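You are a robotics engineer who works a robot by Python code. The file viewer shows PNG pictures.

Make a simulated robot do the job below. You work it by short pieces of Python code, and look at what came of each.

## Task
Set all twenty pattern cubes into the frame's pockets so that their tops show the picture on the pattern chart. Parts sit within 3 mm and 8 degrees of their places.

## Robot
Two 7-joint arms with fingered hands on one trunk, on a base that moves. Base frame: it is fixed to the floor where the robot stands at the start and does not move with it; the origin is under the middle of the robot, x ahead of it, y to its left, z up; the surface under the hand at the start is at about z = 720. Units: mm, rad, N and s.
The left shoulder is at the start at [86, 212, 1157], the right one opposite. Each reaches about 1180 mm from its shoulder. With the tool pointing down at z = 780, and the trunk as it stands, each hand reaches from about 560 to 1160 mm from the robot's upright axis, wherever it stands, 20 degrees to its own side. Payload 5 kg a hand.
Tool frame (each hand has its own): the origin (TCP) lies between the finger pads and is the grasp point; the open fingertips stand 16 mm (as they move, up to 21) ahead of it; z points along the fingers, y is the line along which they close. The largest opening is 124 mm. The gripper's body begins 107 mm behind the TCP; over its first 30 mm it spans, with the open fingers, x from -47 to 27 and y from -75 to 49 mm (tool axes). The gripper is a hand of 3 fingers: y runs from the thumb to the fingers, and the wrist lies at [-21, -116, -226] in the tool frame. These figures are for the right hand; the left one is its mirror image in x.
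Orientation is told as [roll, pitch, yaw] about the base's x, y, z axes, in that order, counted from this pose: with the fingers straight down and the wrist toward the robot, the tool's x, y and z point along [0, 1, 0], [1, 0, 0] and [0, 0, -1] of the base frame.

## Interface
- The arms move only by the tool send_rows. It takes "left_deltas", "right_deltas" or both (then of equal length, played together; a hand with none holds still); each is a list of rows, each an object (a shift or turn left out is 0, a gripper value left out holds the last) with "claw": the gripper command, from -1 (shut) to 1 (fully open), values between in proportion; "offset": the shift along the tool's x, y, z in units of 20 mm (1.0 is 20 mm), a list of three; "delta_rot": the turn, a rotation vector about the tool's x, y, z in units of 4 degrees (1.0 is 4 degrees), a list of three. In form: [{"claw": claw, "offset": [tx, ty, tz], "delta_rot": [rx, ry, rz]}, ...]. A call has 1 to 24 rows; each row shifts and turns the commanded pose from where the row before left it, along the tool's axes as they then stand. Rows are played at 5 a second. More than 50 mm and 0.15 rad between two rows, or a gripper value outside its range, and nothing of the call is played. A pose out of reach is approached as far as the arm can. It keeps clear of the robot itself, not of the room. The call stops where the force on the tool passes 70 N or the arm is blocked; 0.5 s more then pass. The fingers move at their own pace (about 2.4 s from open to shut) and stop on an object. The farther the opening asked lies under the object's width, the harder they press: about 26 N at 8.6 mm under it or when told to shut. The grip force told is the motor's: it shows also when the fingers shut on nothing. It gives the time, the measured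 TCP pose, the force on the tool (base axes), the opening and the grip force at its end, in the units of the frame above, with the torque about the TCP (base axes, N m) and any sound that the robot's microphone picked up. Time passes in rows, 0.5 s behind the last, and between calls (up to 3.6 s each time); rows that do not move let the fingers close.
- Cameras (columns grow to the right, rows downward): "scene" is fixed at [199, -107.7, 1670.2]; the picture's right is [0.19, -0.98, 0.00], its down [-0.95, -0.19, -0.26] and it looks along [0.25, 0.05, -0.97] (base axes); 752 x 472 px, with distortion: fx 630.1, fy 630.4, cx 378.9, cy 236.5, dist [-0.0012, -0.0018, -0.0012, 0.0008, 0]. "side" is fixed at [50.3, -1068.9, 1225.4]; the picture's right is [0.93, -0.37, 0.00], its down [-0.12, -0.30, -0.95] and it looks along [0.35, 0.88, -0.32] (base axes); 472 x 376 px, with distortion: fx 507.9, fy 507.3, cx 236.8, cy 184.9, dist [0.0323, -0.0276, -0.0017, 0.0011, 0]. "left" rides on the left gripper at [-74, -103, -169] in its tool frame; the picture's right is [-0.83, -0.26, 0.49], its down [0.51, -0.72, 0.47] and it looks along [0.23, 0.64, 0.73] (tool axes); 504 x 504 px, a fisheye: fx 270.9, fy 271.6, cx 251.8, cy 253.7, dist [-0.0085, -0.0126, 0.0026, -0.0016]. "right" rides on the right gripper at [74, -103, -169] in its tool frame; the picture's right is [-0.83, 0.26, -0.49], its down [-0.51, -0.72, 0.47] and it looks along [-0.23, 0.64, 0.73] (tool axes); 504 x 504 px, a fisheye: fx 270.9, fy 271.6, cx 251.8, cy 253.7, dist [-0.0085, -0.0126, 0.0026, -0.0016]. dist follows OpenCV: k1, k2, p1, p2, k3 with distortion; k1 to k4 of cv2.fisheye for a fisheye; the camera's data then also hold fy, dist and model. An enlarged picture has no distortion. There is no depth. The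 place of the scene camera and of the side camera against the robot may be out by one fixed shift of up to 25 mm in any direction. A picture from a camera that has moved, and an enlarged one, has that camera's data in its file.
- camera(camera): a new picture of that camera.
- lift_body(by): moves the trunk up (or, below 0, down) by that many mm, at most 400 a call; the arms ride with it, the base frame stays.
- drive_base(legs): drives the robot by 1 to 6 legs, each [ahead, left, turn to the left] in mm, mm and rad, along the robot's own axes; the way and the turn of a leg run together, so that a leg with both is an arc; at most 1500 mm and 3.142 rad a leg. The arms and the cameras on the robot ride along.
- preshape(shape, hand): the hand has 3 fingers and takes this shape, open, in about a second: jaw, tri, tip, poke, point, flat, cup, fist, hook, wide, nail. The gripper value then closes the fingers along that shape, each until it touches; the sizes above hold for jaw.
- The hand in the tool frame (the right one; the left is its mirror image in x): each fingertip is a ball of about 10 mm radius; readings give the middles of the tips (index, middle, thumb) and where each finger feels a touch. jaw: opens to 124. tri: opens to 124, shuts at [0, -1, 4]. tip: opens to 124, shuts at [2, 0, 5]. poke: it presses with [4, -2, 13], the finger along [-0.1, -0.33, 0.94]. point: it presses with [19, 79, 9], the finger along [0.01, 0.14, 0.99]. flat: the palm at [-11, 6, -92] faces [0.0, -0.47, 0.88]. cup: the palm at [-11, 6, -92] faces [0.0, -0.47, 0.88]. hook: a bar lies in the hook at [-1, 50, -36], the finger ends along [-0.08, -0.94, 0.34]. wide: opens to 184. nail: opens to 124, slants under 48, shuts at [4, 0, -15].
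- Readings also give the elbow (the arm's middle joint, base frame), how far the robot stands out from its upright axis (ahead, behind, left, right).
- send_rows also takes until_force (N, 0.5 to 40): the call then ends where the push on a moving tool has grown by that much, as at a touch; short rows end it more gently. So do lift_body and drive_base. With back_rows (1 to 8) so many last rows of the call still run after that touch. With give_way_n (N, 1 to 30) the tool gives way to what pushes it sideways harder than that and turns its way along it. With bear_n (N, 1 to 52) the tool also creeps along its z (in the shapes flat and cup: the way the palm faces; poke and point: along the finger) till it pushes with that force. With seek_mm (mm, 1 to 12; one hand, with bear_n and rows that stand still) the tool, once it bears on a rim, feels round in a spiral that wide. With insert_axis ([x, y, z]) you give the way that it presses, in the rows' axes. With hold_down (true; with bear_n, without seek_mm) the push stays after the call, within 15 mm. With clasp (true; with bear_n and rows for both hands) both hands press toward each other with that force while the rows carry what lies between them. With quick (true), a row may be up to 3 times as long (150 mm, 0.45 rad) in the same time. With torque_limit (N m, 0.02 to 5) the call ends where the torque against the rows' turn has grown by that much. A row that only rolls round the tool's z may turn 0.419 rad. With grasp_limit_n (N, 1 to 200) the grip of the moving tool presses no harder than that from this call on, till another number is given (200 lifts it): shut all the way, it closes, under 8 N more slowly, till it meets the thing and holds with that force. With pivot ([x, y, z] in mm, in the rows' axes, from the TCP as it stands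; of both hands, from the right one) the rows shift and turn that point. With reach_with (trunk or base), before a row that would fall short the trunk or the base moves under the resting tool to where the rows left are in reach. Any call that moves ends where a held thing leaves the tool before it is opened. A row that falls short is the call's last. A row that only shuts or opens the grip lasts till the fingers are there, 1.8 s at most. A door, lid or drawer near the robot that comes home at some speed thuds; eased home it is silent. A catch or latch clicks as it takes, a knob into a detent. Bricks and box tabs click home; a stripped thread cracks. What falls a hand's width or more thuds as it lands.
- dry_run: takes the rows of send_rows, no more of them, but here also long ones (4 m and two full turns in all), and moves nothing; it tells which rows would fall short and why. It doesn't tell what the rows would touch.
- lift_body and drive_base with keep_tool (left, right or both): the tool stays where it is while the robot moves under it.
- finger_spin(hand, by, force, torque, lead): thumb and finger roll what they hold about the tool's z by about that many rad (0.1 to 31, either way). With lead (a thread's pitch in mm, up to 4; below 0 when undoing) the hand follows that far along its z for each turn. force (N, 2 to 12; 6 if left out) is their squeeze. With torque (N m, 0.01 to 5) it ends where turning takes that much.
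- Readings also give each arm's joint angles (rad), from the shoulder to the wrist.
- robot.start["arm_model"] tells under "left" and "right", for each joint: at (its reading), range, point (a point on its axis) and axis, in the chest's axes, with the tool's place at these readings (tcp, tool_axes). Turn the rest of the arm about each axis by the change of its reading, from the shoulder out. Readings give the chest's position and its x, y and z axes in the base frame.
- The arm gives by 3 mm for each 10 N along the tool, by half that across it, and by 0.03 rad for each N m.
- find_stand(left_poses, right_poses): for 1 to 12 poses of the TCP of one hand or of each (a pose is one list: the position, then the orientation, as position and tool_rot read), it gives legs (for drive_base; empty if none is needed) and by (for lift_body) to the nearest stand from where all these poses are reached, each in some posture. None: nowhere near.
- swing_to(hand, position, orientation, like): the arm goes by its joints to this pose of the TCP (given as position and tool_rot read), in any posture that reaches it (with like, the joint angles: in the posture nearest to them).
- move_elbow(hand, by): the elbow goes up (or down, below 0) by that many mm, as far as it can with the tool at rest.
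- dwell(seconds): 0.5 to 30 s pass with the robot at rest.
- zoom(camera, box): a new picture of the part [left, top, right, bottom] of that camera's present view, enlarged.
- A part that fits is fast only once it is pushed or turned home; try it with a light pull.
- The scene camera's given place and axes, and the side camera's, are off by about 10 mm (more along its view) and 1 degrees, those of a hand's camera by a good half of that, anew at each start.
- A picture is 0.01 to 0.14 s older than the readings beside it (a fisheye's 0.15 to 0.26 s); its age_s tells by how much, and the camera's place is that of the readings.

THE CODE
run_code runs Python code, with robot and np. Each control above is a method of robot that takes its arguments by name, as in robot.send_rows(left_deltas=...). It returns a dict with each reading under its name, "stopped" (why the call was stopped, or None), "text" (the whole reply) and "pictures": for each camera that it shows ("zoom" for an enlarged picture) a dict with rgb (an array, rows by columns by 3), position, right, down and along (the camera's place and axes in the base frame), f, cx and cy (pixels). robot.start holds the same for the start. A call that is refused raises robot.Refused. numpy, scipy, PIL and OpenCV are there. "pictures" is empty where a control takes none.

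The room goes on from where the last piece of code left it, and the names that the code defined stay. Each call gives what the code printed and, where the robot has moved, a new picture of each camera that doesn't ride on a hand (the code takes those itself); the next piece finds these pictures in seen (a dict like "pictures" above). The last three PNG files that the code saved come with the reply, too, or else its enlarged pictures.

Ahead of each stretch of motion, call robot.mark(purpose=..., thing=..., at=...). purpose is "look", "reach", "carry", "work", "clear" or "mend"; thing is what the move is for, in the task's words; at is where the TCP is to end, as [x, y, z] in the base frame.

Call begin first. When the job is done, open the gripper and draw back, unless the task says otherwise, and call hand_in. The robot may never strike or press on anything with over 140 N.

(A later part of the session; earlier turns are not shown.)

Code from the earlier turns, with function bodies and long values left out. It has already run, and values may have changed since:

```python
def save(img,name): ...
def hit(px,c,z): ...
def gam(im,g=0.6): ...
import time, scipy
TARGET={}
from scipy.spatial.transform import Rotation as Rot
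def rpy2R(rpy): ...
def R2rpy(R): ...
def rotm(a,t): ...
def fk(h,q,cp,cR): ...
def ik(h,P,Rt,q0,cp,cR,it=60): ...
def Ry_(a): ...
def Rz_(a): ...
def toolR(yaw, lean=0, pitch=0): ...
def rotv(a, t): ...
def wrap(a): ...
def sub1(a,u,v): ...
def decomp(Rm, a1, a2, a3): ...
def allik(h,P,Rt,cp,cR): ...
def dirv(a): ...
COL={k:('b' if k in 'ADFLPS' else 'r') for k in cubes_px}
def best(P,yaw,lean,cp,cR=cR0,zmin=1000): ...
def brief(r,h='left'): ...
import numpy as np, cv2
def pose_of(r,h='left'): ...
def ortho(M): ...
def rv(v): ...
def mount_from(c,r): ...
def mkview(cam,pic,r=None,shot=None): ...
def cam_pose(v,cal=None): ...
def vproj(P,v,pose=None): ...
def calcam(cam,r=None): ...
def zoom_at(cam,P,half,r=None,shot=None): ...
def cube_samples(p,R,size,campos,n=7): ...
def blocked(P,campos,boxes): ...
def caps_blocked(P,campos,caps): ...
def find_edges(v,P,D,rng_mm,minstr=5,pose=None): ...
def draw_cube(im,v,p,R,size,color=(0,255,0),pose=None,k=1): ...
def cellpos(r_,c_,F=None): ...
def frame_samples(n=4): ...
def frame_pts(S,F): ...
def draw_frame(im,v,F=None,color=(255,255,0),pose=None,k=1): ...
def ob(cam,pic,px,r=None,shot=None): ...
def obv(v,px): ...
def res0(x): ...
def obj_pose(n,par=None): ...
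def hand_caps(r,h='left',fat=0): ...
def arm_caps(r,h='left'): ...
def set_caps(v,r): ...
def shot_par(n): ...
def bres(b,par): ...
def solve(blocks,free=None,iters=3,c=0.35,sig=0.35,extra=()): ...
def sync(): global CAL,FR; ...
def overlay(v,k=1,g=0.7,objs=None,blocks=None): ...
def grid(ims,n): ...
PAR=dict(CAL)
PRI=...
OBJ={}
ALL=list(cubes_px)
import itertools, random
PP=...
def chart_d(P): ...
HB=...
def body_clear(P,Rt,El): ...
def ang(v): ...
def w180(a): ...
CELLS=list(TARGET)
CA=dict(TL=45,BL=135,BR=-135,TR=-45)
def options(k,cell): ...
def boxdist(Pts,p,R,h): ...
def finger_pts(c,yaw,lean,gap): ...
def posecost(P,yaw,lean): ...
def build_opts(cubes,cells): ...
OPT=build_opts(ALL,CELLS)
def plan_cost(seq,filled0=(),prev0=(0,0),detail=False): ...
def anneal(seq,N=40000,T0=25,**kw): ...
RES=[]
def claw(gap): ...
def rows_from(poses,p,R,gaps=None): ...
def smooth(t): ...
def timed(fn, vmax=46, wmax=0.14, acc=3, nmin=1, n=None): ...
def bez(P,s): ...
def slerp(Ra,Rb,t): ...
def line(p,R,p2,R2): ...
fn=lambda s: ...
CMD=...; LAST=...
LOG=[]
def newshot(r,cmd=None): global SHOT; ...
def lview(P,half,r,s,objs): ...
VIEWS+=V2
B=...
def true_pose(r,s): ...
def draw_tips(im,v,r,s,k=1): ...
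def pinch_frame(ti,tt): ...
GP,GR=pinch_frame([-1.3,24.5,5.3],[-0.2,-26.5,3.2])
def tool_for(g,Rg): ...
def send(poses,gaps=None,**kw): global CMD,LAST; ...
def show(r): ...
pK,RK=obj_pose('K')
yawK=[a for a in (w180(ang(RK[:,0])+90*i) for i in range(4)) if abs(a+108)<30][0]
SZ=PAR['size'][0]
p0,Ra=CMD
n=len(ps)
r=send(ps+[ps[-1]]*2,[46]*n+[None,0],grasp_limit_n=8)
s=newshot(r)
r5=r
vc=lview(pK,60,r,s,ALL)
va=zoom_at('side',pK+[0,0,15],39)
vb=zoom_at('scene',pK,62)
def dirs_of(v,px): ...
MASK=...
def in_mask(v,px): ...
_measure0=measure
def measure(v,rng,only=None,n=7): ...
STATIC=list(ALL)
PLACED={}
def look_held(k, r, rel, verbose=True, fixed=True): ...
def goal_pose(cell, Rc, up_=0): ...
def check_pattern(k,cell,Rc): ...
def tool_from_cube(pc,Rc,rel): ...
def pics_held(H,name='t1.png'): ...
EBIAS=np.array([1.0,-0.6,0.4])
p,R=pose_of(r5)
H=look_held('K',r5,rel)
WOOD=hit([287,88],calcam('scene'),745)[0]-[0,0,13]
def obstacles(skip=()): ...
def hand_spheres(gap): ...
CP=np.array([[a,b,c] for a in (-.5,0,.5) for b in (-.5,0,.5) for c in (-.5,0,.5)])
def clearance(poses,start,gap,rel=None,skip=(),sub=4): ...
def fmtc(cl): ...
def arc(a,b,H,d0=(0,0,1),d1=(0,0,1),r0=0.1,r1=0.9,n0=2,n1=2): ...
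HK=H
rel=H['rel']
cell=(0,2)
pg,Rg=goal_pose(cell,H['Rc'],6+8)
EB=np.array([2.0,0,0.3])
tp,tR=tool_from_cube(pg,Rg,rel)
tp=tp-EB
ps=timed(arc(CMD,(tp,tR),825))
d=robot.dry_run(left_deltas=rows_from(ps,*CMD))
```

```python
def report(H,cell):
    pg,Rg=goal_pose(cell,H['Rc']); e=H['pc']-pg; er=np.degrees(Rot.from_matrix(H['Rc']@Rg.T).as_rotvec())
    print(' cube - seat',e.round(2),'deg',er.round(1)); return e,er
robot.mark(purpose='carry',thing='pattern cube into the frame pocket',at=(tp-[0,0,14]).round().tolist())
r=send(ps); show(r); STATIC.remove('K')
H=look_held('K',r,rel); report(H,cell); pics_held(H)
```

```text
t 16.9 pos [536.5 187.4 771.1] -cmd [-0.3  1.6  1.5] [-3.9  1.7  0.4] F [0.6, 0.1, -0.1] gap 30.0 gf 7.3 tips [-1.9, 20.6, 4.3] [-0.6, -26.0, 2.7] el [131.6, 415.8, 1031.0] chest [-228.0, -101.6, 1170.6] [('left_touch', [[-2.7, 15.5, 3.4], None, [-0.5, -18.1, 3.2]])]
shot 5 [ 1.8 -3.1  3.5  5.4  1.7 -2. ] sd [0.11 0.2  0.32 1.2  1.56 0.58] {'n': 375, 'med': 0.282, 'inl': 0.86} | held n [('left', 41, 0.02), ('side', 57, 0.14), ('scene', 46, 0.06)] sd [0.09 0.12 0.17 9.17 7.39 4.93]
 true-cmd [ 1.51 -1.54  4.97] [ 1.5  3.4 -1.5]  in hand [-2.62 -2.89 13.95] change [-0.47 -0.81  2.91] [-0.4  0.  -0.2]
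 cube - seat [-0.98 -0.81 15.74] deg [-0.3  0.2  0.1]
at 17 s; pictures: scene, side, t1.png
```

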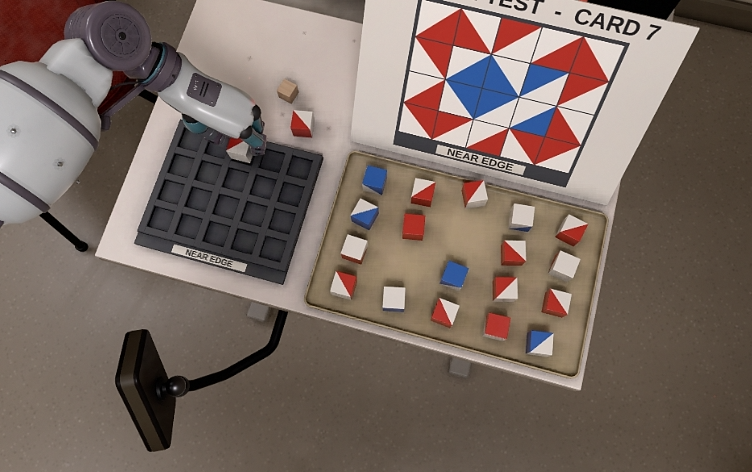

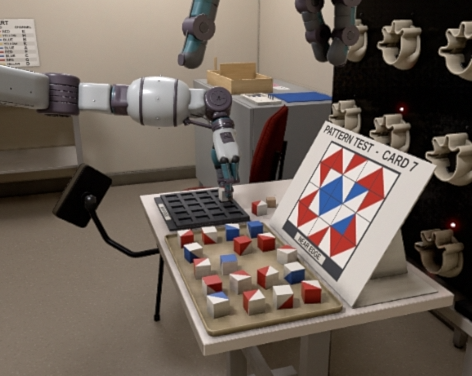

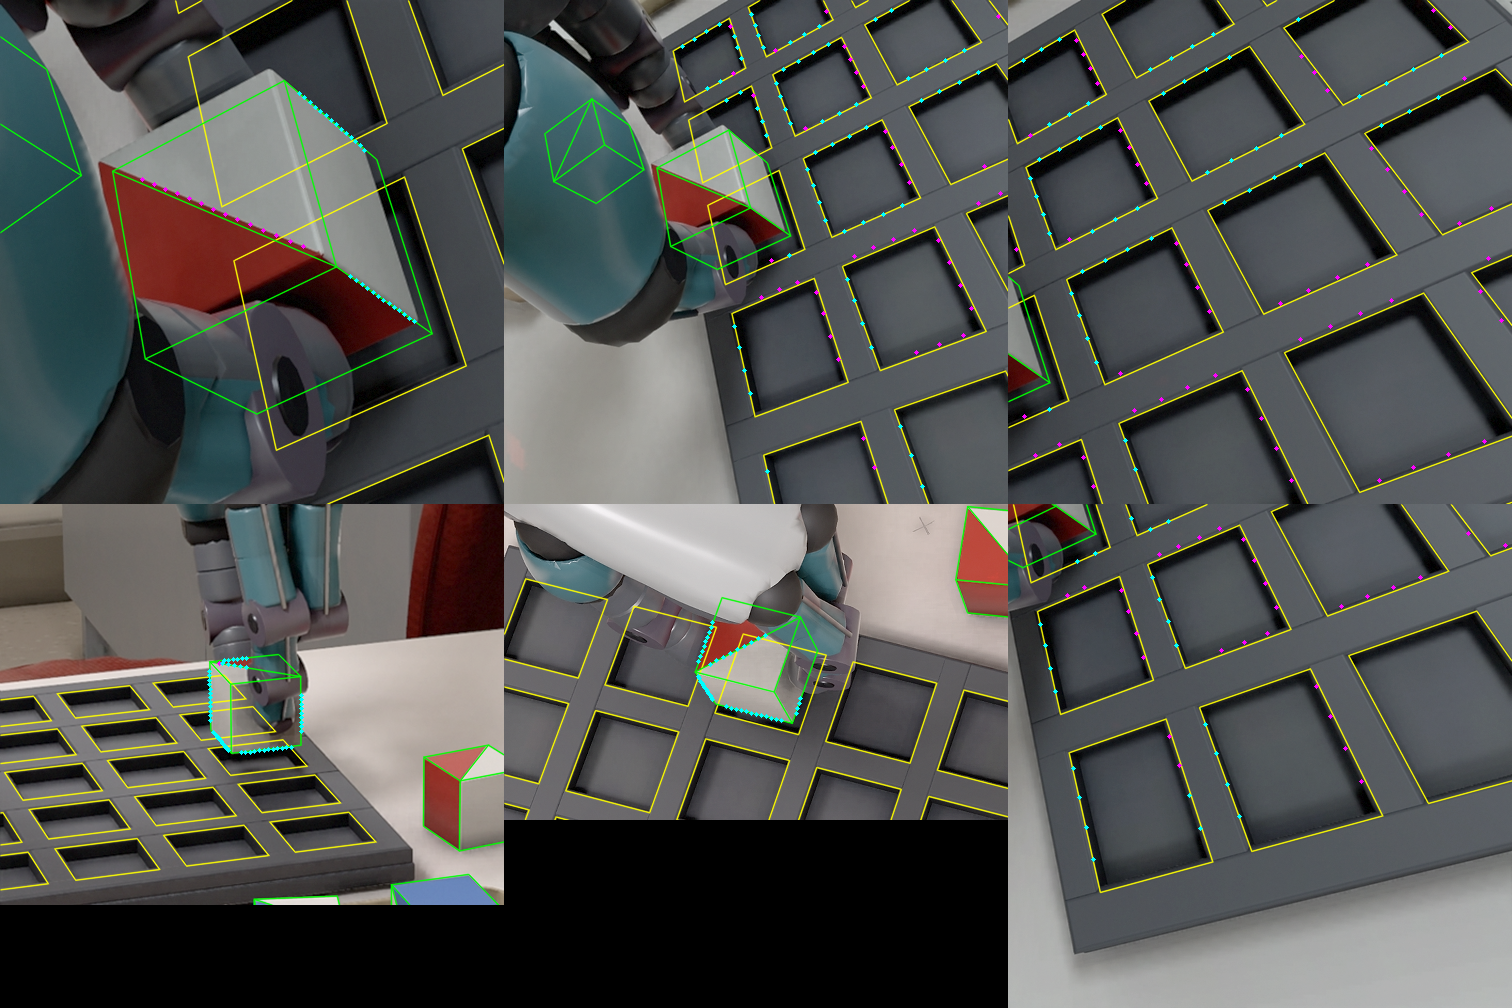

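```python
s1=open('lib1.py').read()
i0=s1.index('def find_edges'); i1=s1.index('def draw_cube'); fe=s1[i0:i1]
fe=fe.replace("def find_edges(v,P,D,rng_mm,minstr=5,pose=None):","def find_edges(v,P,D,rng_mm,minstr=5,pose=None,dark=None):")
fe=fe.replace("    pk=np.zeros_like(G,bool)","    if dark is not None:\n        sg=np.sign(((vproj(P+dark,v,pose)-a)*nn).sum(1)); G=np.maximum(0,-(I[:,2:]-I[:,:-2]).mean(-1)*sg[:,None])*1.73\n    pk=np.zeros_like(G,bool)")
exec(fe)
s2=open('lib2.py').read(); i0=s2.index('def measure'); i1=s2.index('def bres'); me=s2[i0:i1]
me=me.replace("def measure(","def _measure0(").replace("minstr=3,pose=pose)","minstr=2.5,pose=pose,dark=np.c_[FS[m,7:9],np.zeros(m.sum())]@Rf.T)")
exec(me)
def refit(H,rel,verbose=True):
    s=H['s']; name=H['name']; vs=H['views']; r=H['r']; sk=('shot',s); objs=vs[0]['objs']
    PAR[sk]=np.zeros(6); p,R=pose_of(r); OBJ[name]['R0']=R@rel[1]; PAR[name]=np.r_[p+R@rel[0],0,0,0]
    PRI[sk]=(np.zeros(6),np.array([1.5,1.5,1.5,3,3,3.]))
    def relres(par):
        d=par[sk]; p0,R0_=pose_of(r); pt,Rt=p0+d[:3],rv(d[3:]/1000)@R0_; pc_,Rc=obj_pose(name,par)
        return np.r_[(Rt.T@(pc_-pt)-rel[0])/np.array([1.0,0.7,1.0]),Rot.from_matrix(Rt.T@Rc@rel[1].T).as_rotvec()/np.array([.03,.06,.03])]
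    st_=[j for j in objs if j!=name]+['frame']
    for rng,c in ((4,2.5),(2.5,1.2),(1.5,0.6),(0.9,0.35)):
        Bk=[b for v in vs[1:5] for b in measure(v,rng,st_)]; st1,sd1=solve(Bk,free=[sk],c=c)
    pt,Rt=true_pose(r,s); OBJ[name]['R0']=Rt@rel[1]; PAR[name]=np.r_[pt+Rt@rel[0],0,0,0]
    for rng,c in ((3,1.5),(2,0.8),(1.2,0.5),(0.8,0.35)):
        Bh=[b for v in [vs[0]]+vs[5:] for b in measure(v,rng,[name])]
        st2,sd2=solve(Bk+Bh,free=[sk,name],c=c,extra=[([sk,name],relres)])
    PRI[sk]=(np.zeros(6),np.array([.9,.9,.9,2,2,2.]))
    pt,Rt=true_pose(r,s); pc,Rc=obj_pose(name); rel2=(Rt.T@(pc-pt),Rt.T@Rc); cmd=[l for l in LOG if l['shot']==s][0]['cmd']
    if verbose:
        print('shot',s,PAR[sk].round(1),st1,'| held',[(b['v']['cam'],len(b['r']),float(np.median(abs(b['r'])).round(2)),int((abs(b['r'])>.5).sum())) for b in Bh],'sd',sd2[name].round(2))
        print(' true-cmd',(pt-cmd[0]).round(2),(Rot.from_matrix(Rt@cmd[1].T).as_rotvec()*1000).round(1),' in hand',rel2[0].round(2),'change',(rel2[0]-rel[0]).round(2),np.degrees(Rot.from_matrix(rel2[1]@rel[1].T).as_rotvec()).round(1))
    H.update(B=Bk+Bh,pt=pt,Rt=Rt,pc=pc,Rc=Rc,rel=rel2,cmd=cmd); return H
H=refit(H,HK['rel']); report(H,cell)
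# all views together
VIEWS+=HK['views'][1:4]+H['views']
def bundle(rngs=((1.2,0.5),(0.8,0.35))):
    global B
    for rng,c in rngs:
        B=[b for v in VIEWS for b in measure(v,rng,v.get('only'))]
        st,sd_=solve(B,c=c,iters=2)
    print(st)
    for k in ('scene','side','left','size','ztray','ztable','frame','zpocket'):
        if k in sd_: print(k,PAR[k].round(2),sd_[k].round(2))
bundle()
H=refit(H,HK['rel']); report(H,cell); pics_held(H)
```

```text
shot 5 [ 1.6 -3.   3.8  6.9  0.5 -1.6] {'n': 387, 'med': 0.14, 'inl': 0.9} | held [('left', 74, 0.04, 0), ('side', 27, 0.43, 12), ('scene', 27, 0.6, 17)] sd [ 0.12  0.16  0.26 13.78  9.64  4.79]
 true-cmd [ 1.34 -1.45  5.31] [ 3.   2.2 -1.2]  in hand [-2.16 -1.82 10.89] change [-0.01  0.27 -0.15] [ 0.4 -0.5  0.1]
 cube - seat [-0.7  -1.68 19.18] deg [ 0.6  0.6 -0.2]
{'n': 5876, 'med': 0.113, 'inl': 0.93}
scene [  0.64  -2.81   0.84   2.7  -14.68   0.17] [1.58 1.37 3.17 1.45 1.38 2.52]
side [ 3.6  -0.78 18.77 -1.28  4.9   4.34] [3.03 2.97 2.64 0.37 2.47 0.93]
left [ -0.2   -1.96  -2.25 -16.44   7.23   2.29] [0.61 0.61 2.39 1.56 1.55 2.07]
size [31.59] [0.08]
ztray [722.47] [2.35]
ztable [718.12] [2.35]
frame [467.59 194.41 734.06 -71.79  45.99  34.72] [0.71 0.7  2.35 2.63 0.11 0.1 ]
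shot 5 [-0.1 -1.   2.5  4.1 -1.8  1. ] {'n': 353, 'med': 0.104, 'inl': 0.96} | held [('left', 74, 0.06, 0), ('side', 26, 0.12, 4), ('scene', 46, 0.43, 15)] sd [ 0.1   0.11  0.21 10.4   8.13  4.53]
 true-cmd [-0.36  0.54  3.99] [ 0.1 -0.1  1.5]  in hand [-1.47 -1.68 10.89] change [ 0.68  0.4  -0.14] [-0.1 -0.1 -0. ]
 cube - seat [-1.37 -1.82 17.74] deg [-0.   0.1 -0.1]
at 17 s; pictures: t1.png
```

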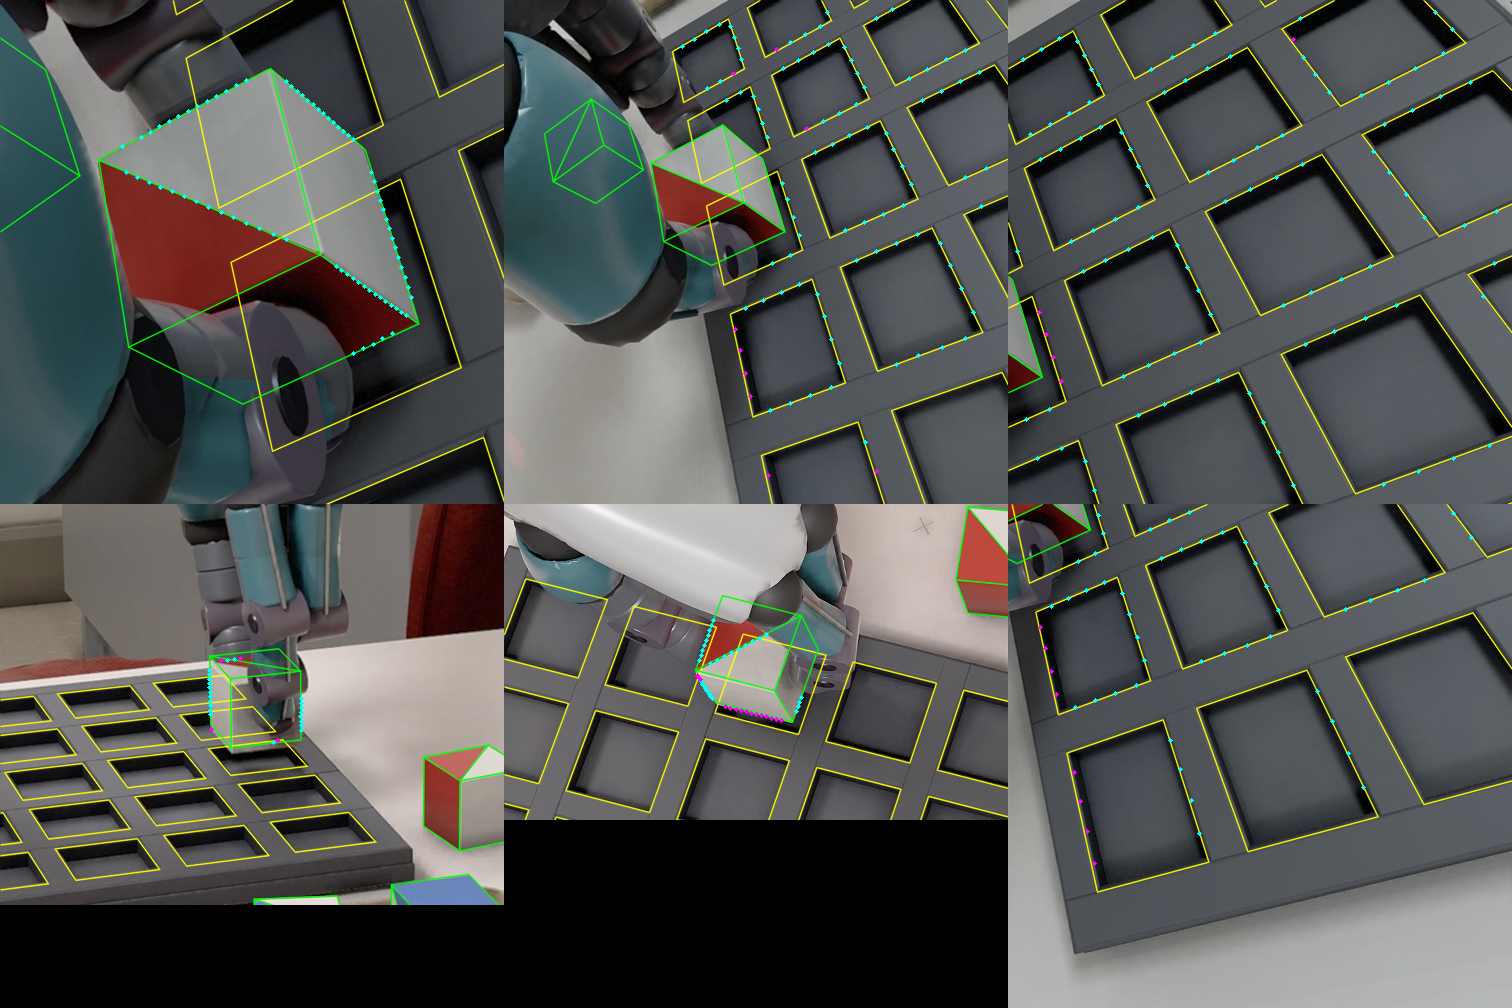

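```python
rr=robot.camera(camera='left'); print({k:v for k,v in rr.items() if k!='pictures'}); c=rr['pictures']['left']; print(c['age_s'],c['position'])
def look_held(k,r,rel,verbose=True,fixed=True):
    s=newshot(r); p,R=pose_of(r)
    name='%s@%d'%(k,s); pc=p+R@rel[0]
    OBJ[name]=dict(R0=R@rel[1],zkey=None); PAR[name]=np.r_[pc,0,0,0]
    objs=[j for j in STATIC if j!=k]+[name]
    v1=lview(pc,45,r,s,objs); v1['mask']=True; v1['caps']=[]; v1['n']=14; v1['only']=[name]
    vs=[v1]
    for off,h in (([0,0,-25],95),([-75,0,-25],70),([-30,-75,-25],70),([-30,75,-25],70)):
        Rh=toolR(ang(R[:,1])); v=lview(pc+Rh[:,0]*off[0]+Rh[:,1]*off[1]+[0,0,off[2]],h,r,s,objs); v['mask']=True; v['only']=[j for j in objs if j!=name]+['frame']; vs.append(v)
    if fixed:
        for cam,h in (('side',39),('scene',62)):
            v=zoom_at(cam,pc,h); v['objs']=objs; v['n']=12; set_caps(v,r); v['caps']=[(c,rad-2 if rad<20 else rad) for c,rad in v['caps']]; v['only']=[name]; vs.append(v)
    return refit(dict(s=s,name=name,views=vs,r=r),rel,verbose)
Hold=H
H=look_held('K',LAST,HK['rel']); report(H,cell); pics_held(H)
print(np.abs(H['views'][1]['rgb'].astype(int)-Hold['views'][1]['rgb']).mean())
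```

```text
{'stopped': None, 'text': 'taken', 'taken': ''}
0.174 [464.8 298.4 935.7]
shot 6 [-0.1 -1.   2.5  4.1 -1.7  0.8] {'n': 355, 'med': 0.115, 'inl': 0.97} | held [('left', 75, 0.06, 0), ('side', 26, 0.12, 5), ('scene', 46, 0.43, 15)] sd [ 0.1   0.11  0.21 10.46  8.19  4.54]
 true-cmd [-0.36  0.59  4.01] [ 0.1 -0.   1.2]  in hand [-1.45 -1.65 10.95] change [ 0.7   0.44 -0.08] [-0.  -0.1 -0. ]
 cube - seat [-1.36 -1.8  17.71] deg [-0.   0.1 -0.1]
8.246313880490467
at 17 s; pictures: t1.png
```

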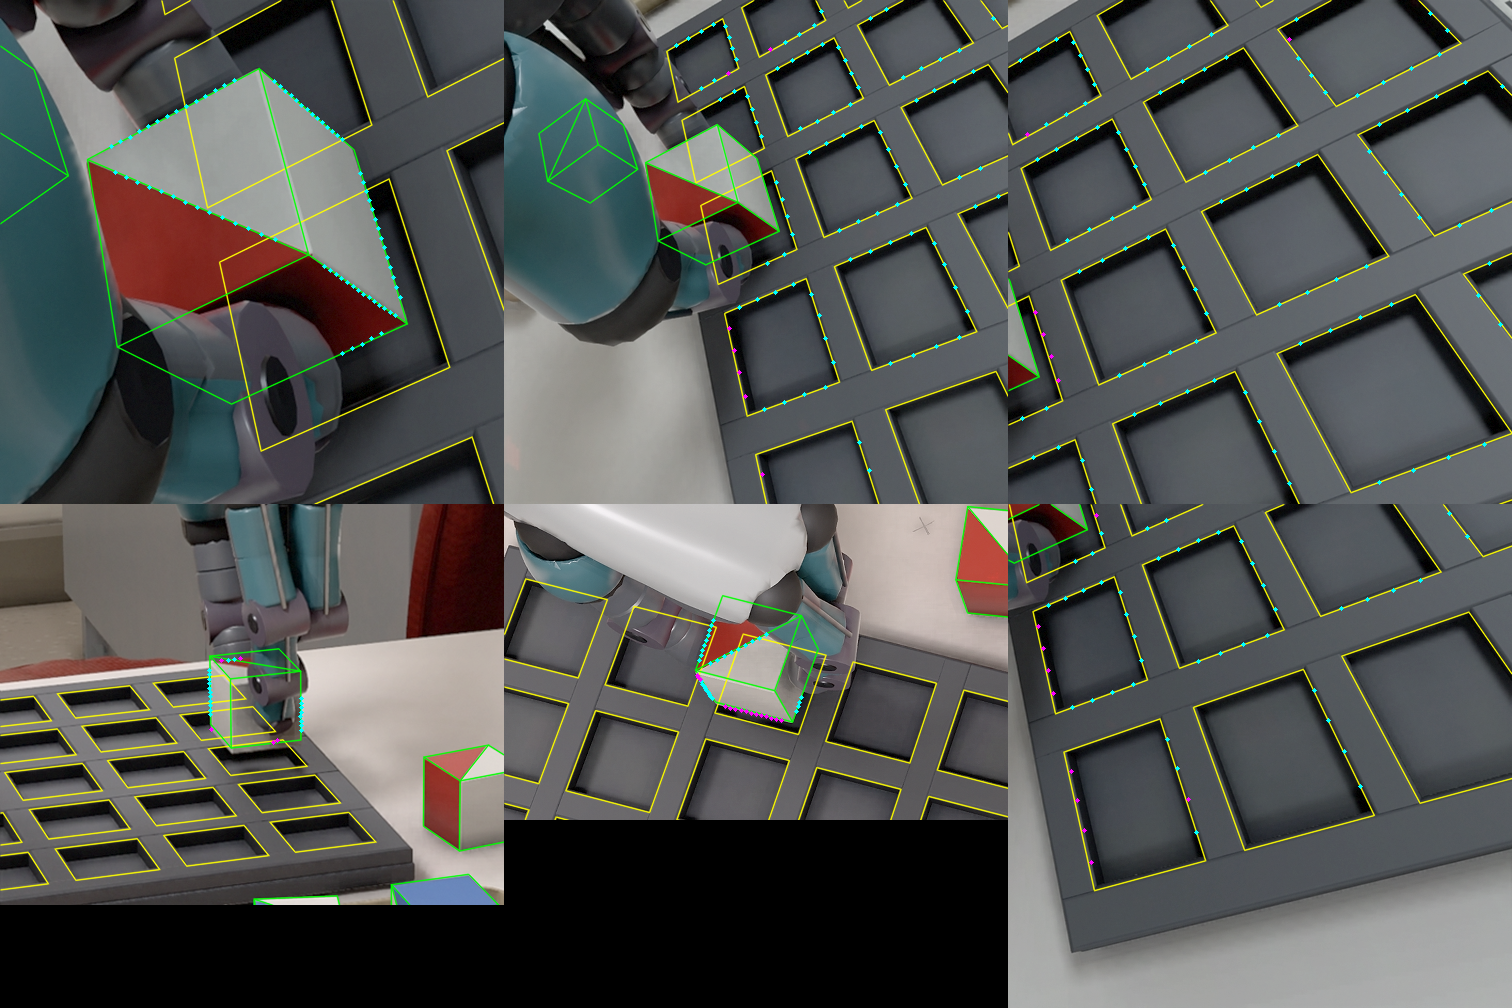

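```python
VIEWS=[v for v in VIEWS if not any(v is w for w in Hold['views'])]
PRI[('shot',2)]=(np.zeros(6),np.array([1.5,1.5,2.5,3,3,8.])); PRI[('shot',1)]=(np.zeros(6),np.array([1.5,1.0,1,2,2,2.]))
r=robot.dwell(seconds=0.5); LAST=r; show(r)
H=look_held('K',r,HK['rel']); report(H,cell)
VIEWS+=H['views']; bundle()
H=refit(H,HK['rel']); report(H,cell); pics_held(H)
for l_ in LOG:
    if l_['shot'] in (2,4,H['s']): print(l_['shot'],PAR[('shot',l_['shot'])].round(1),(true_pose(l_['r'],l_['shot'])[0]-l_['cmd'][0]).round(1))
```

```text
t 17.4 pos [536.2 187.2 771.3] -cmd [-0.6  1.4  1.7] [-2.   0.7 -2.5] F [-0.8, 0.5, 0.0] gap 30.1 gf 7.9 tips [-1.9, 20.6, 4.3] [-0.9, -25.2, 2.7] el [131.6, 415.8, 1031.0] chest [-228.2, -101.5, 1170.6] [('left_touch', [[-1.7, 15.2, 3.8], None, [-1.1, -17.3, 2.8]])]
shot 7 [ 0.2 -0.2 -1.1  1.   1.   1.8] {'n': 387, 'med': 0.102, 'inl': 0.79} | held [('left', 75, 0.06, 0), ('side', 53, 0.14, 6), ('scene', 45, 0.06, 0)] sd [0.08 0.1  0.14 8.61 6.37 4.27]
 true-cmd [-0.37  1.13  0.61] [-0.9  1.6 -0.7]  in hand [-1.99 -2.05 10.39] change [ 0.16  0.03 -0.65] [-0.3 -0.2 -1.1]
 cube - seat [-1.92 -0.83 14.85] deg [-0.3  0.3  0.8]
{'n': 5944, 'med': 0.111, 'inl': 0.92}
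scene [  0.94  -2.8   -0.33   2.23 -14.83   1.1 ] [1.74 1.49 3.27 1.46 1.41 2.65]
side [ 2.91  1.17 17.81 -0.99  5.62  4.5 ] [3.38 3.28 2.67 0.38 2.6  0.97]
left [ -0.11  -2.25  -1.4  -15.56   7.75   2.69] [0.76 0.77 2.4  1.73 1.71 2.22]
size [31.55] [0.09]
ztray [722.72] [2.36]
ztable [718.49] [2.36]
frame [467.24 194.01 734.31 -73.11  45.93  34.65] [0.8  0.78 2.36 2.77 0.12 0.1 ]
shot 7 [-0.1 -1.  -0.3  1.3  0.7  1.7] {'n': 401, 'med': 0.089, 'inl': 0.79} | held [('left', 75, 0.06, 0), ('side', 56, 0.16, 2), ('scene', 48, 0.07, 0)] sd [0.08 0.09 0.13 8.19 6.34 4.3 ]
 true-cmd [-0.66  0.37  1.37] [-0.6  1.4 -0.8]  in hand [-2.17 -2.34 10.96] change [-0.02 -0.26 -0.08] [-0.3 -0.2 -1. ]
 cube - seat [-1.91 -0.83 15.06] deg [-0.3  0.4  0.8]
2 [-1.3 -0.7 -0.6  0.6  2.   1.2] [ 0.4 -1.1  0.3]
4 [ 0.5  0.9 -0.4  0.2 -0.1 -1.6] [ 1.5 -0.2 -0.1]
7 [-0.1 -1.  -0.3  1.3  0.7  1.7] [-0.7  0.4  1.4]
at 17 s; pictures: scene, side, t1.png
```

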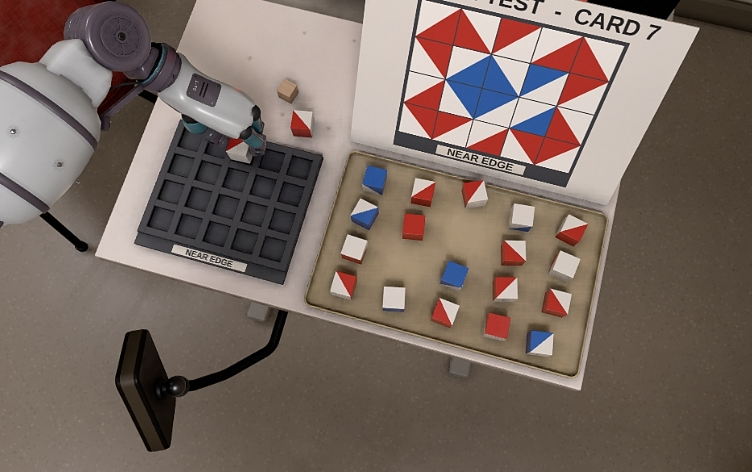

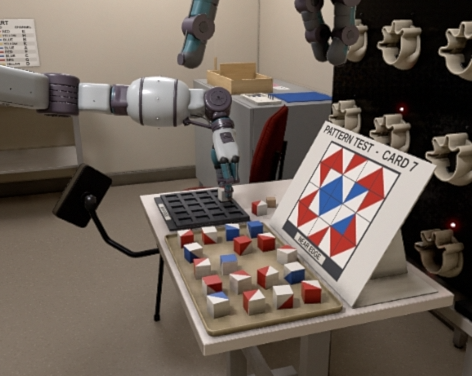

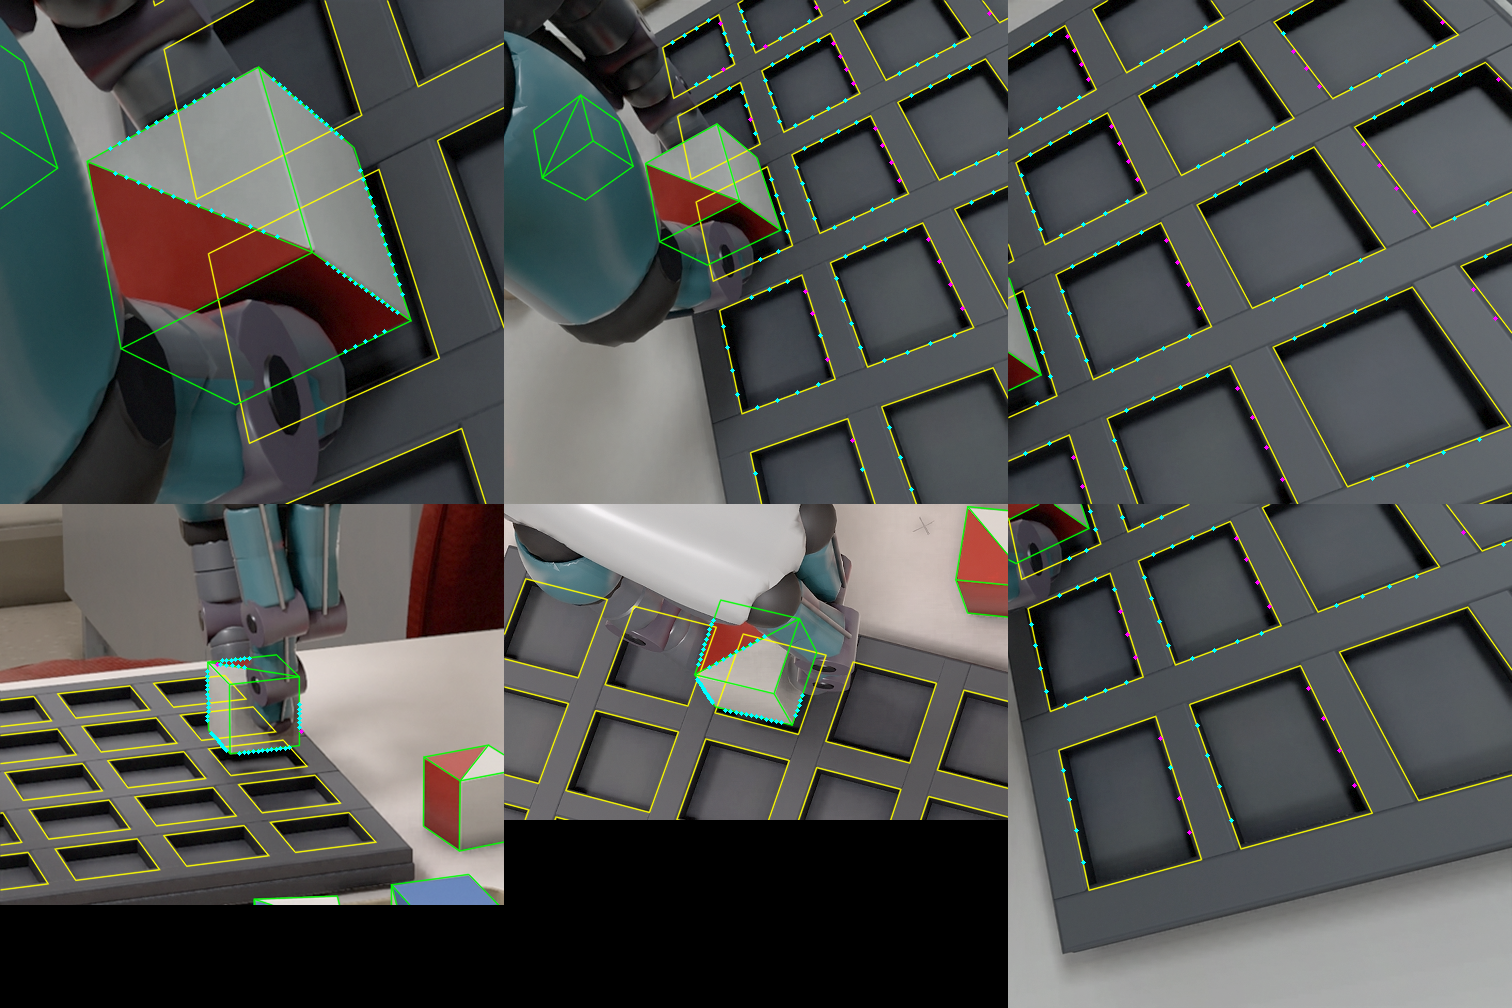

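```python
def frame_bias(B_):
    out={}
    for b in B_:
        if b['obj']!='frame': continue
        r_=bres(b,PAR); P,_=frame_pts(b['S'],PAR['frame']); Rf=rotm([0,0,1],PAR['frame'][3]/1000); inn=np.c_[b['S'][:,7:9],np.zeros(len(P))]@Rf.T
        pose=cam_pose(b['v'],PAR); g=((vproj(P+inn,b['v'],pose)-vproj(P,b['v'],pose))*b['nn']).sum(1)/b['sc']
        for S_,x in zip(b['S'],-r_/g): out.setdefault((b['v']['cam'],b['v']['shot'],tuple(S_[7:9].astype(int).tolist())),[]).append(x)
    for k,v in sorted(out.items(),key=str): print(k,len(v),'edge lies inward by %.2f'%np.median(v),np.percentile(v,[25,75]).round(2))
frame_bias(B)
va=lview(cellpos(1,2),42,r,H['s'],[]); vb=zoom_at('scene',cellpos(2,3),62); vb['objs']=[]
def raw(v,k,g=0.5): return cv2.resize(gam(v['rgb'],g),None,fx=k,fy=k,interpolation=cv2.INTER_CUBIC)
save(grid([raw(va,1.4),overlay(va,1.4,0.5),raw(vb,1),overlay(vb,1,0.5)],2),'t1.png')
```

```text
('left', 0, (-1, 0)) 127 edge lies inward by -0.11 [-0.18 -0.05]
('left', 0, (0, -1)) 71 edge lies inward by -0.04 [-0.18  0.09]
('left', 0, (0, 1)) 113 edge lies inward by -0.36 [-0.43 -0.14]
('left', 0, (1, 0)) 87 edge lies inward by -0.03 [-0.07  0.08]
('left', 1, (-1, 0)) 23 edge lies inward by 0.09 [0.05 0.14]
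('left', 1, (0, -1)) 13 edge lies inward by 0.12 [0.05 0.14]
('left', 1, (0, 1)) 27 edge lies inward by 0.09 [0.03 0.2 ]
('left', 1, (1, 0)) 17 edge lies inward by 0.09 [0.   0.33]
('left', 7, (-1, 0)) 70 edge lies inward by 0.06 [-0.02  0.12]
('left', 7, (0, -1)) 101 edge lies inward by 0.06 [-0.02  0.2 ]
('left', 7, (0, 1)) 96 edge lies inward by 0.01 [-0.03  0.05]
('left', 7, (1, 0)) 87 edge lies inward by 0.66 [0.55 0.75]
('scene', None, (-1, 0)) 60 edge lies inward by -0.09 [-0.13 -0.01]
('scene', None, (0, -1)) 80 edge lies inward by -0.02 [-0.34  0.07]
('scene', None, (0, 1)) 80 edge lies inward by -0.09 [-0.24  0.25]
('scene', None, (1, 0)) 80 edge lies inward by 0.01 [-0.16  0.37]
('side', None, (-1, 0)) 104 edge lies inward by -0.03 [-0.32  0.13]
('side', None, (0, -1)) 92 edge lies inward by -0.89 [-1.31 -0.42]
('side', None, (0, 1)) 73 edge lies inward by 2.36 [1.58 2.82]
('side', None, (1, 0)) 91 edge lies inward by 0.95 [0.74 1.2 ]
at 17 s; pictures: t1.png
```

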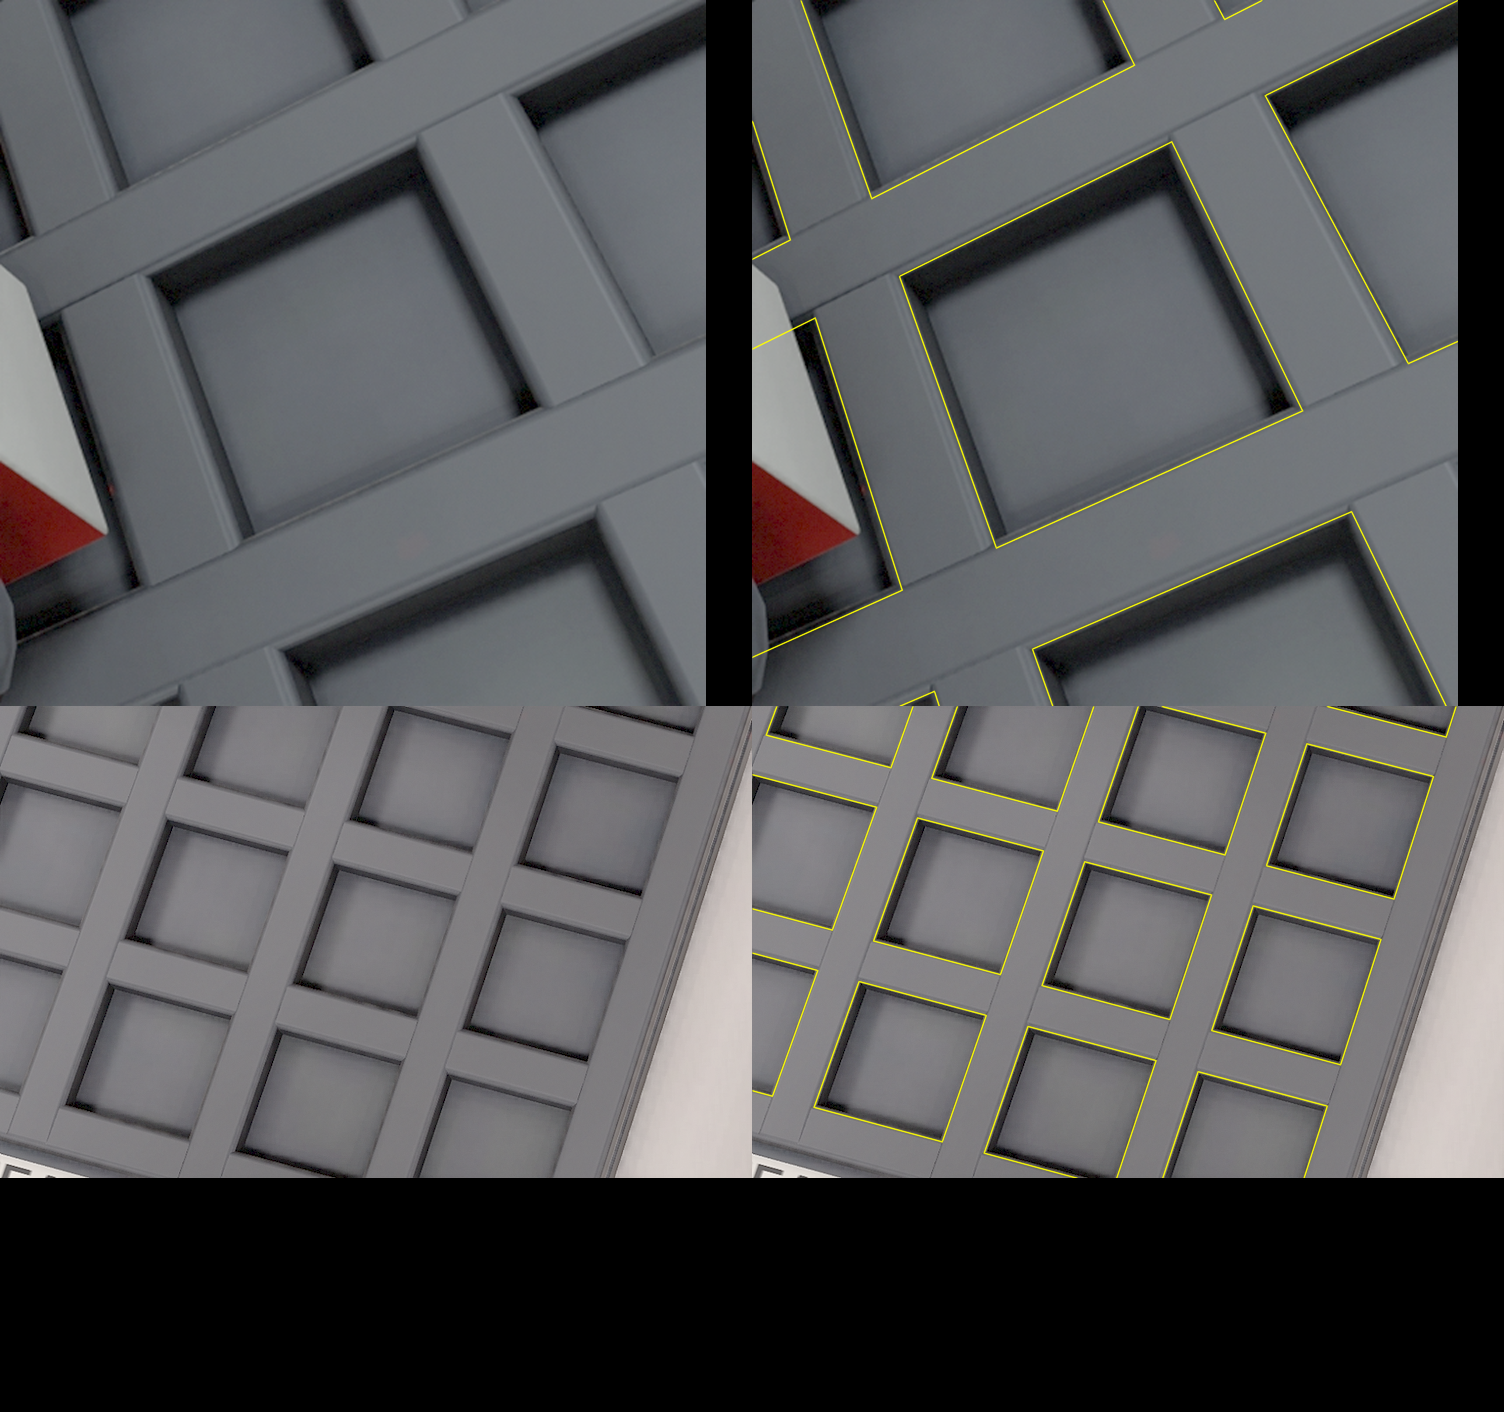

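```python
POFF=np.array([0.15,0,0])
def insert_poses(H,cell,up_=0.3):
    pg,Rg=goal_pose(cell,H['Rc'],up_); pg=pg+POFF; check_pattern(H['name'][0],cell,Rg)
    D=Rg@H['Rc'].T   # turn about the cube's middle
    p0,Ra=CMD; arm=H['pt']-H['pc']
    p1=p0+(pg+D@arm-H['pt']); Rb=D@Ra; dz=p1[2]-p0[2]
    return p0,Ra,p1,Rb,dz
def insert(H,cell,up_=0.3,fr=(0.18,0.42,0.66,0.86,1.0),still=2,**kw):
    p0,Ra,p1,Rb,dz=insert_poses(H,cell,up_); ps=[]
    for i,f in enumerate(fr):
        a=0.8 if i==0 else 1.0
        q=p0+(p1-p0)*a; q[2]=p0[2]+dz*f; ps.append((q,slerp(Ra,Rb,a)))
    r=send(ps+[ps[-1]]*still,**kw); show(r); print(' mean force',r.get('left_mean force')); return r
r=insert(H,cell,until_force=4)
H2=look_held('K',r,H['rel']); report(H2,cell); pics_held(H2)
```

```text
t 18.9 pos [539.9 186.3 755.9] -cmd [ 1.1 -0.3  1.1] [ 2.7 -0.4  4. ] F [-1.0, 0.6, 0.1] gap 30.5 gf 7.9 tips [-2.8, 20.5, 4.4] [-0.9, -25.2, 2.7] el [136.1, 413.6, 1023.7] chest [-228.5, -101.5, 1170.6] [('left_touch', [[-2.6, 13.5, 4.7], None, [-0.9, -18.6, 2.9]])]
 mean force [-0.5, -0.08, 0.27]
shot 8 [-0.7 -0.1 -0.6  1.2  0.7  1.2] {'n': 344, 'med': 0.079, 'inl': 0.78} | held [('left', 54, 0.04, 0), ('side', 27, 0.11, 2), ('scene', 24, 0.04, 0)] sd [ 0.09  0.12  0.18 11.59  9.32  4.77]
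 true-cmd [ 0.42 -0.42  0.46] [4.  0.3 5.2]  in hand [-2.55 -2.64 10.55] change [-0.38 -0.3  -0.4 ] [-0.2 -0.4 -0.5]
 cube - seat [ 0.86 -0.43 -0.22] deg [0.1 0.4 0.8]
at 19 s; pictures: scene, side, t1.png
```

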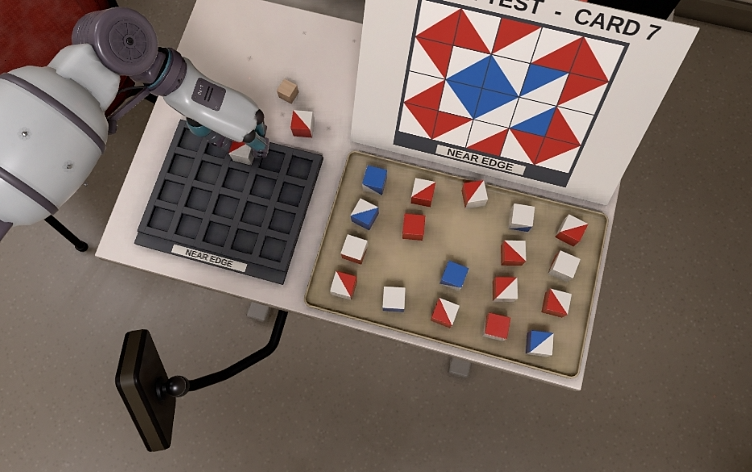

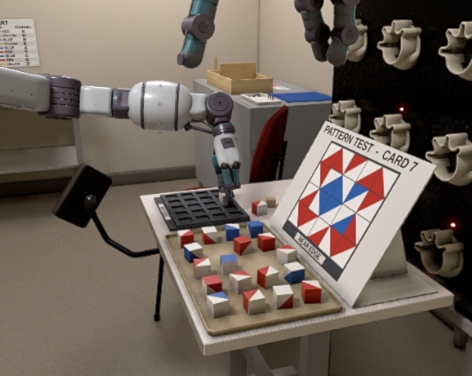

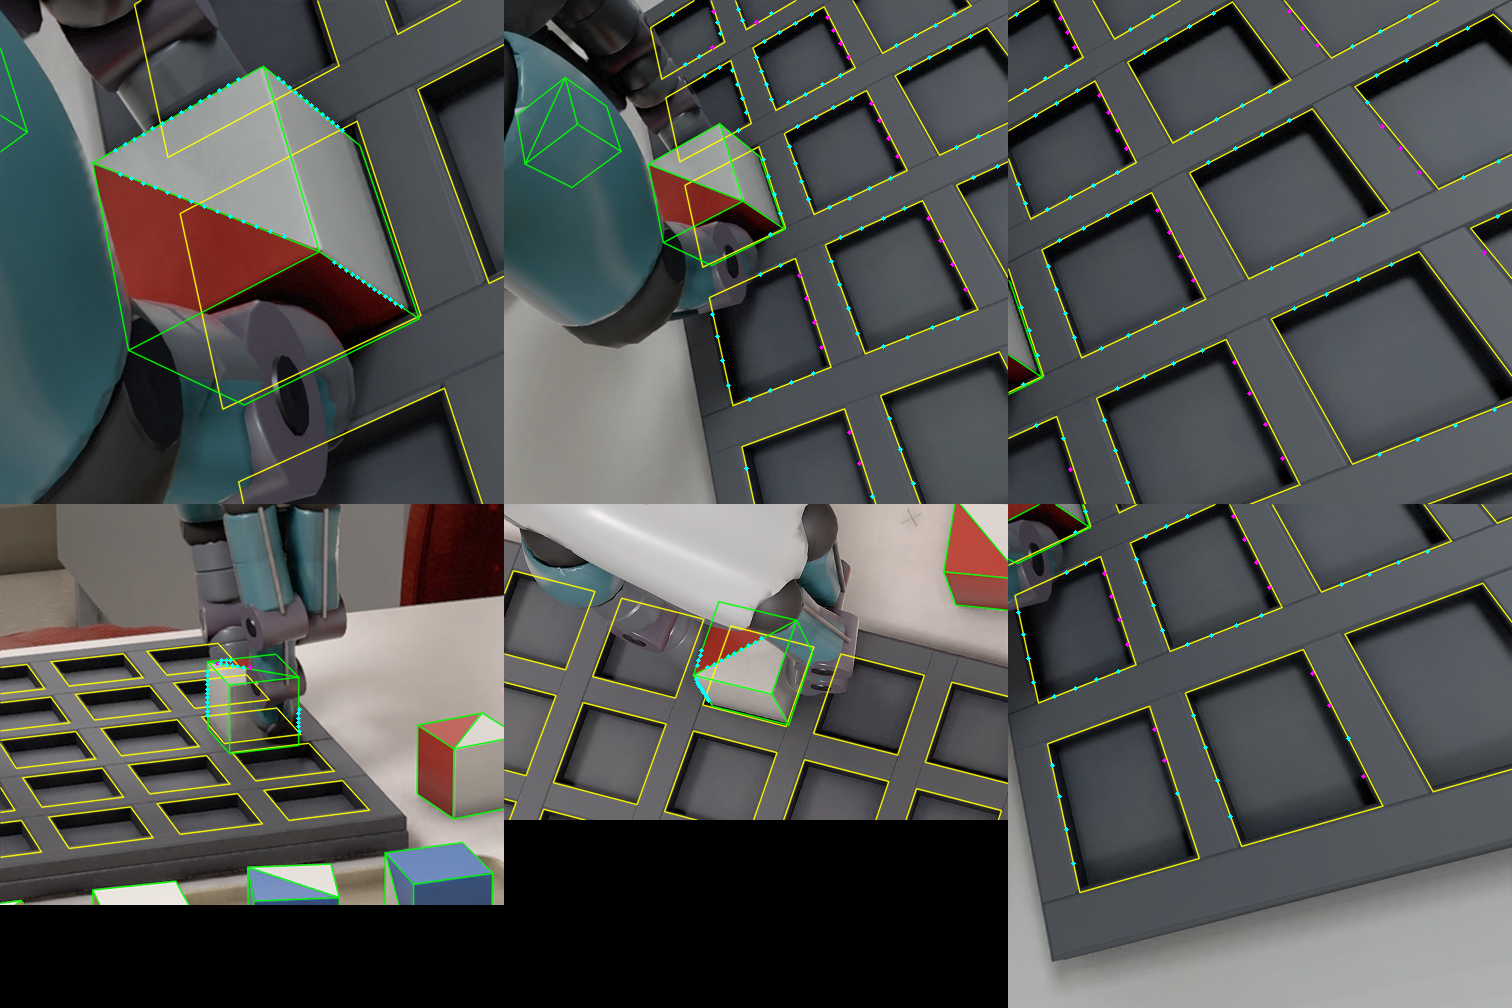

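```python
def set_placed(k,cell,H):
    pg,Rg=goal_pose(cell,H['Rc']); n=k+'*'
    OBJ[n]=dict(R0=Rg,zkey='zpocket'); PAR[n]=np.array([H['pc'][0],H['pc'][1],0.]); PRI[n]=(np.array([pg[0],pg[1],0.]),np.array([1.5,1.5,30.]))
    STATIC.append(n); PLACED[cell]=n
set_placed('K',cell,H2); VIEWS+=H2['views']
SZ=32.0
def replan(seq0,prev,secs=30,N=40000):
    global OPT
    cubes=[k for k in STATIC if len(k)==1]; cells=[c for c in CELLS if c not in PLACED]
    OPT=build_opts(cubes,cells); kw=dict(filled0=tuple(PLACED),prev0=prev)
    seq0=[x for x in seq0 if x[0] in cubes]; R_=[(plan_cost(seq0,**kw),seq0)]; t0=time.time()
    while time.time()-t0<secs: R_.append(anneal(seq0,N,T0=random.choice([4,8,15,30]),**kw))
    R_.sort(); print([round(r[0]) for r in R_][:10]); D=plan_cost(R_[0][1],detail=True,**kw)
    for k,cell,o,c in D: print(k,cell,TARGET[cell],None if o is None else (np.round(o[:5]).tolist(),o[7]),round(c,1))
    return R_[0][1],D
SEQ,DET=replan(RES[0][1],(-94,0),secs=50)
```

```text
[158, 158, 158, 158, 159, 159, 159, 159, 159, 159]
M (3, 4) ('r', 'TL') ([-81.0, 0.0, -94.0, 0.0, 0.0], 0) 0.7
A (2, 2) ('b', 'TL') ([-94.0, -45.0, -4.0, 45.0, 0.0], 0) 2.9
R (3, 0) ('r', 'TR') ([-3.0, 45.0, -4.0, -45.0, 0.0], 0) 0.5
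T (0, 1) ('r', 'BL') ([5.0, 0.0, -4.0, 0.0, 0.0], 0) 1.0
B (2, 0) ('r', 'BR') ([-91.0, 0.0, -94.0, 0.0, 0.0], 0) 1.8
N (2, 4) ('r', 'BL') ([-94.0, 0.0, -94.0, 0.0, 0.0], 0) 0.1
E (3, 2) ('r', 'BR') ([-108.0, 0.0, -94.0, 0.0, 0.0], 0) 1.0
L (1, 2) ('b', 'BL') ([-101.0, 45.0, -94.0, -45.0, 4.0], 0) 5.1
D (2, 1) ('b', 'TR') ([-89.0, -45.0, -4.0, 45.0, 0.0], 0) 2.4
G (0, 0) ('r', 'BR') ([5.0, 45.0, -4.0, -45.0, 0.0], 0) 0.6
P (2, 3) ('b', 'BR') ([7.0, -45.0, -4.0, 45.0, 6.0], 0) 6.9
I (1, 0) ('r', 'TR') ([-14.0, 45.0, -94.0, -45.0, 0.0], 0) 2.4
C (3, 1) ('r', 'TL') ([-70.0, 0.0, -94.0, 0.0, 4.0], 2) 35.7
F (1, 1) ('b', 'BR') ([-107.0, 0.0, -94.0, 0.0, 0.0], 2) 30.7
O (3, 3) ('r', 'TR') ([-94.0, 0.0, -94.0, 0.0, 0.0], 2) 30.3
H (0, 3) ('r', 'BR') ([-81.0, 0.0, -4.0, 0.0, 0.0], 0) 2.1
J (0, 4) ('r', 'BL') ([-8.0, 45.0, -4.0, -45.0, 0.0], 0) 0.9
Q (1, 4) ('r', 'TL') ([-11.0, 0.0, -94.0, 0.0, 0.0], 0) 2.6
S (1, 3) ('b', 'TL') ([-87.0, 0.0, -94.0, 0.0, 0.0], 2) 30.6
at 19 s; pictures: none, as the robot has not moved
```

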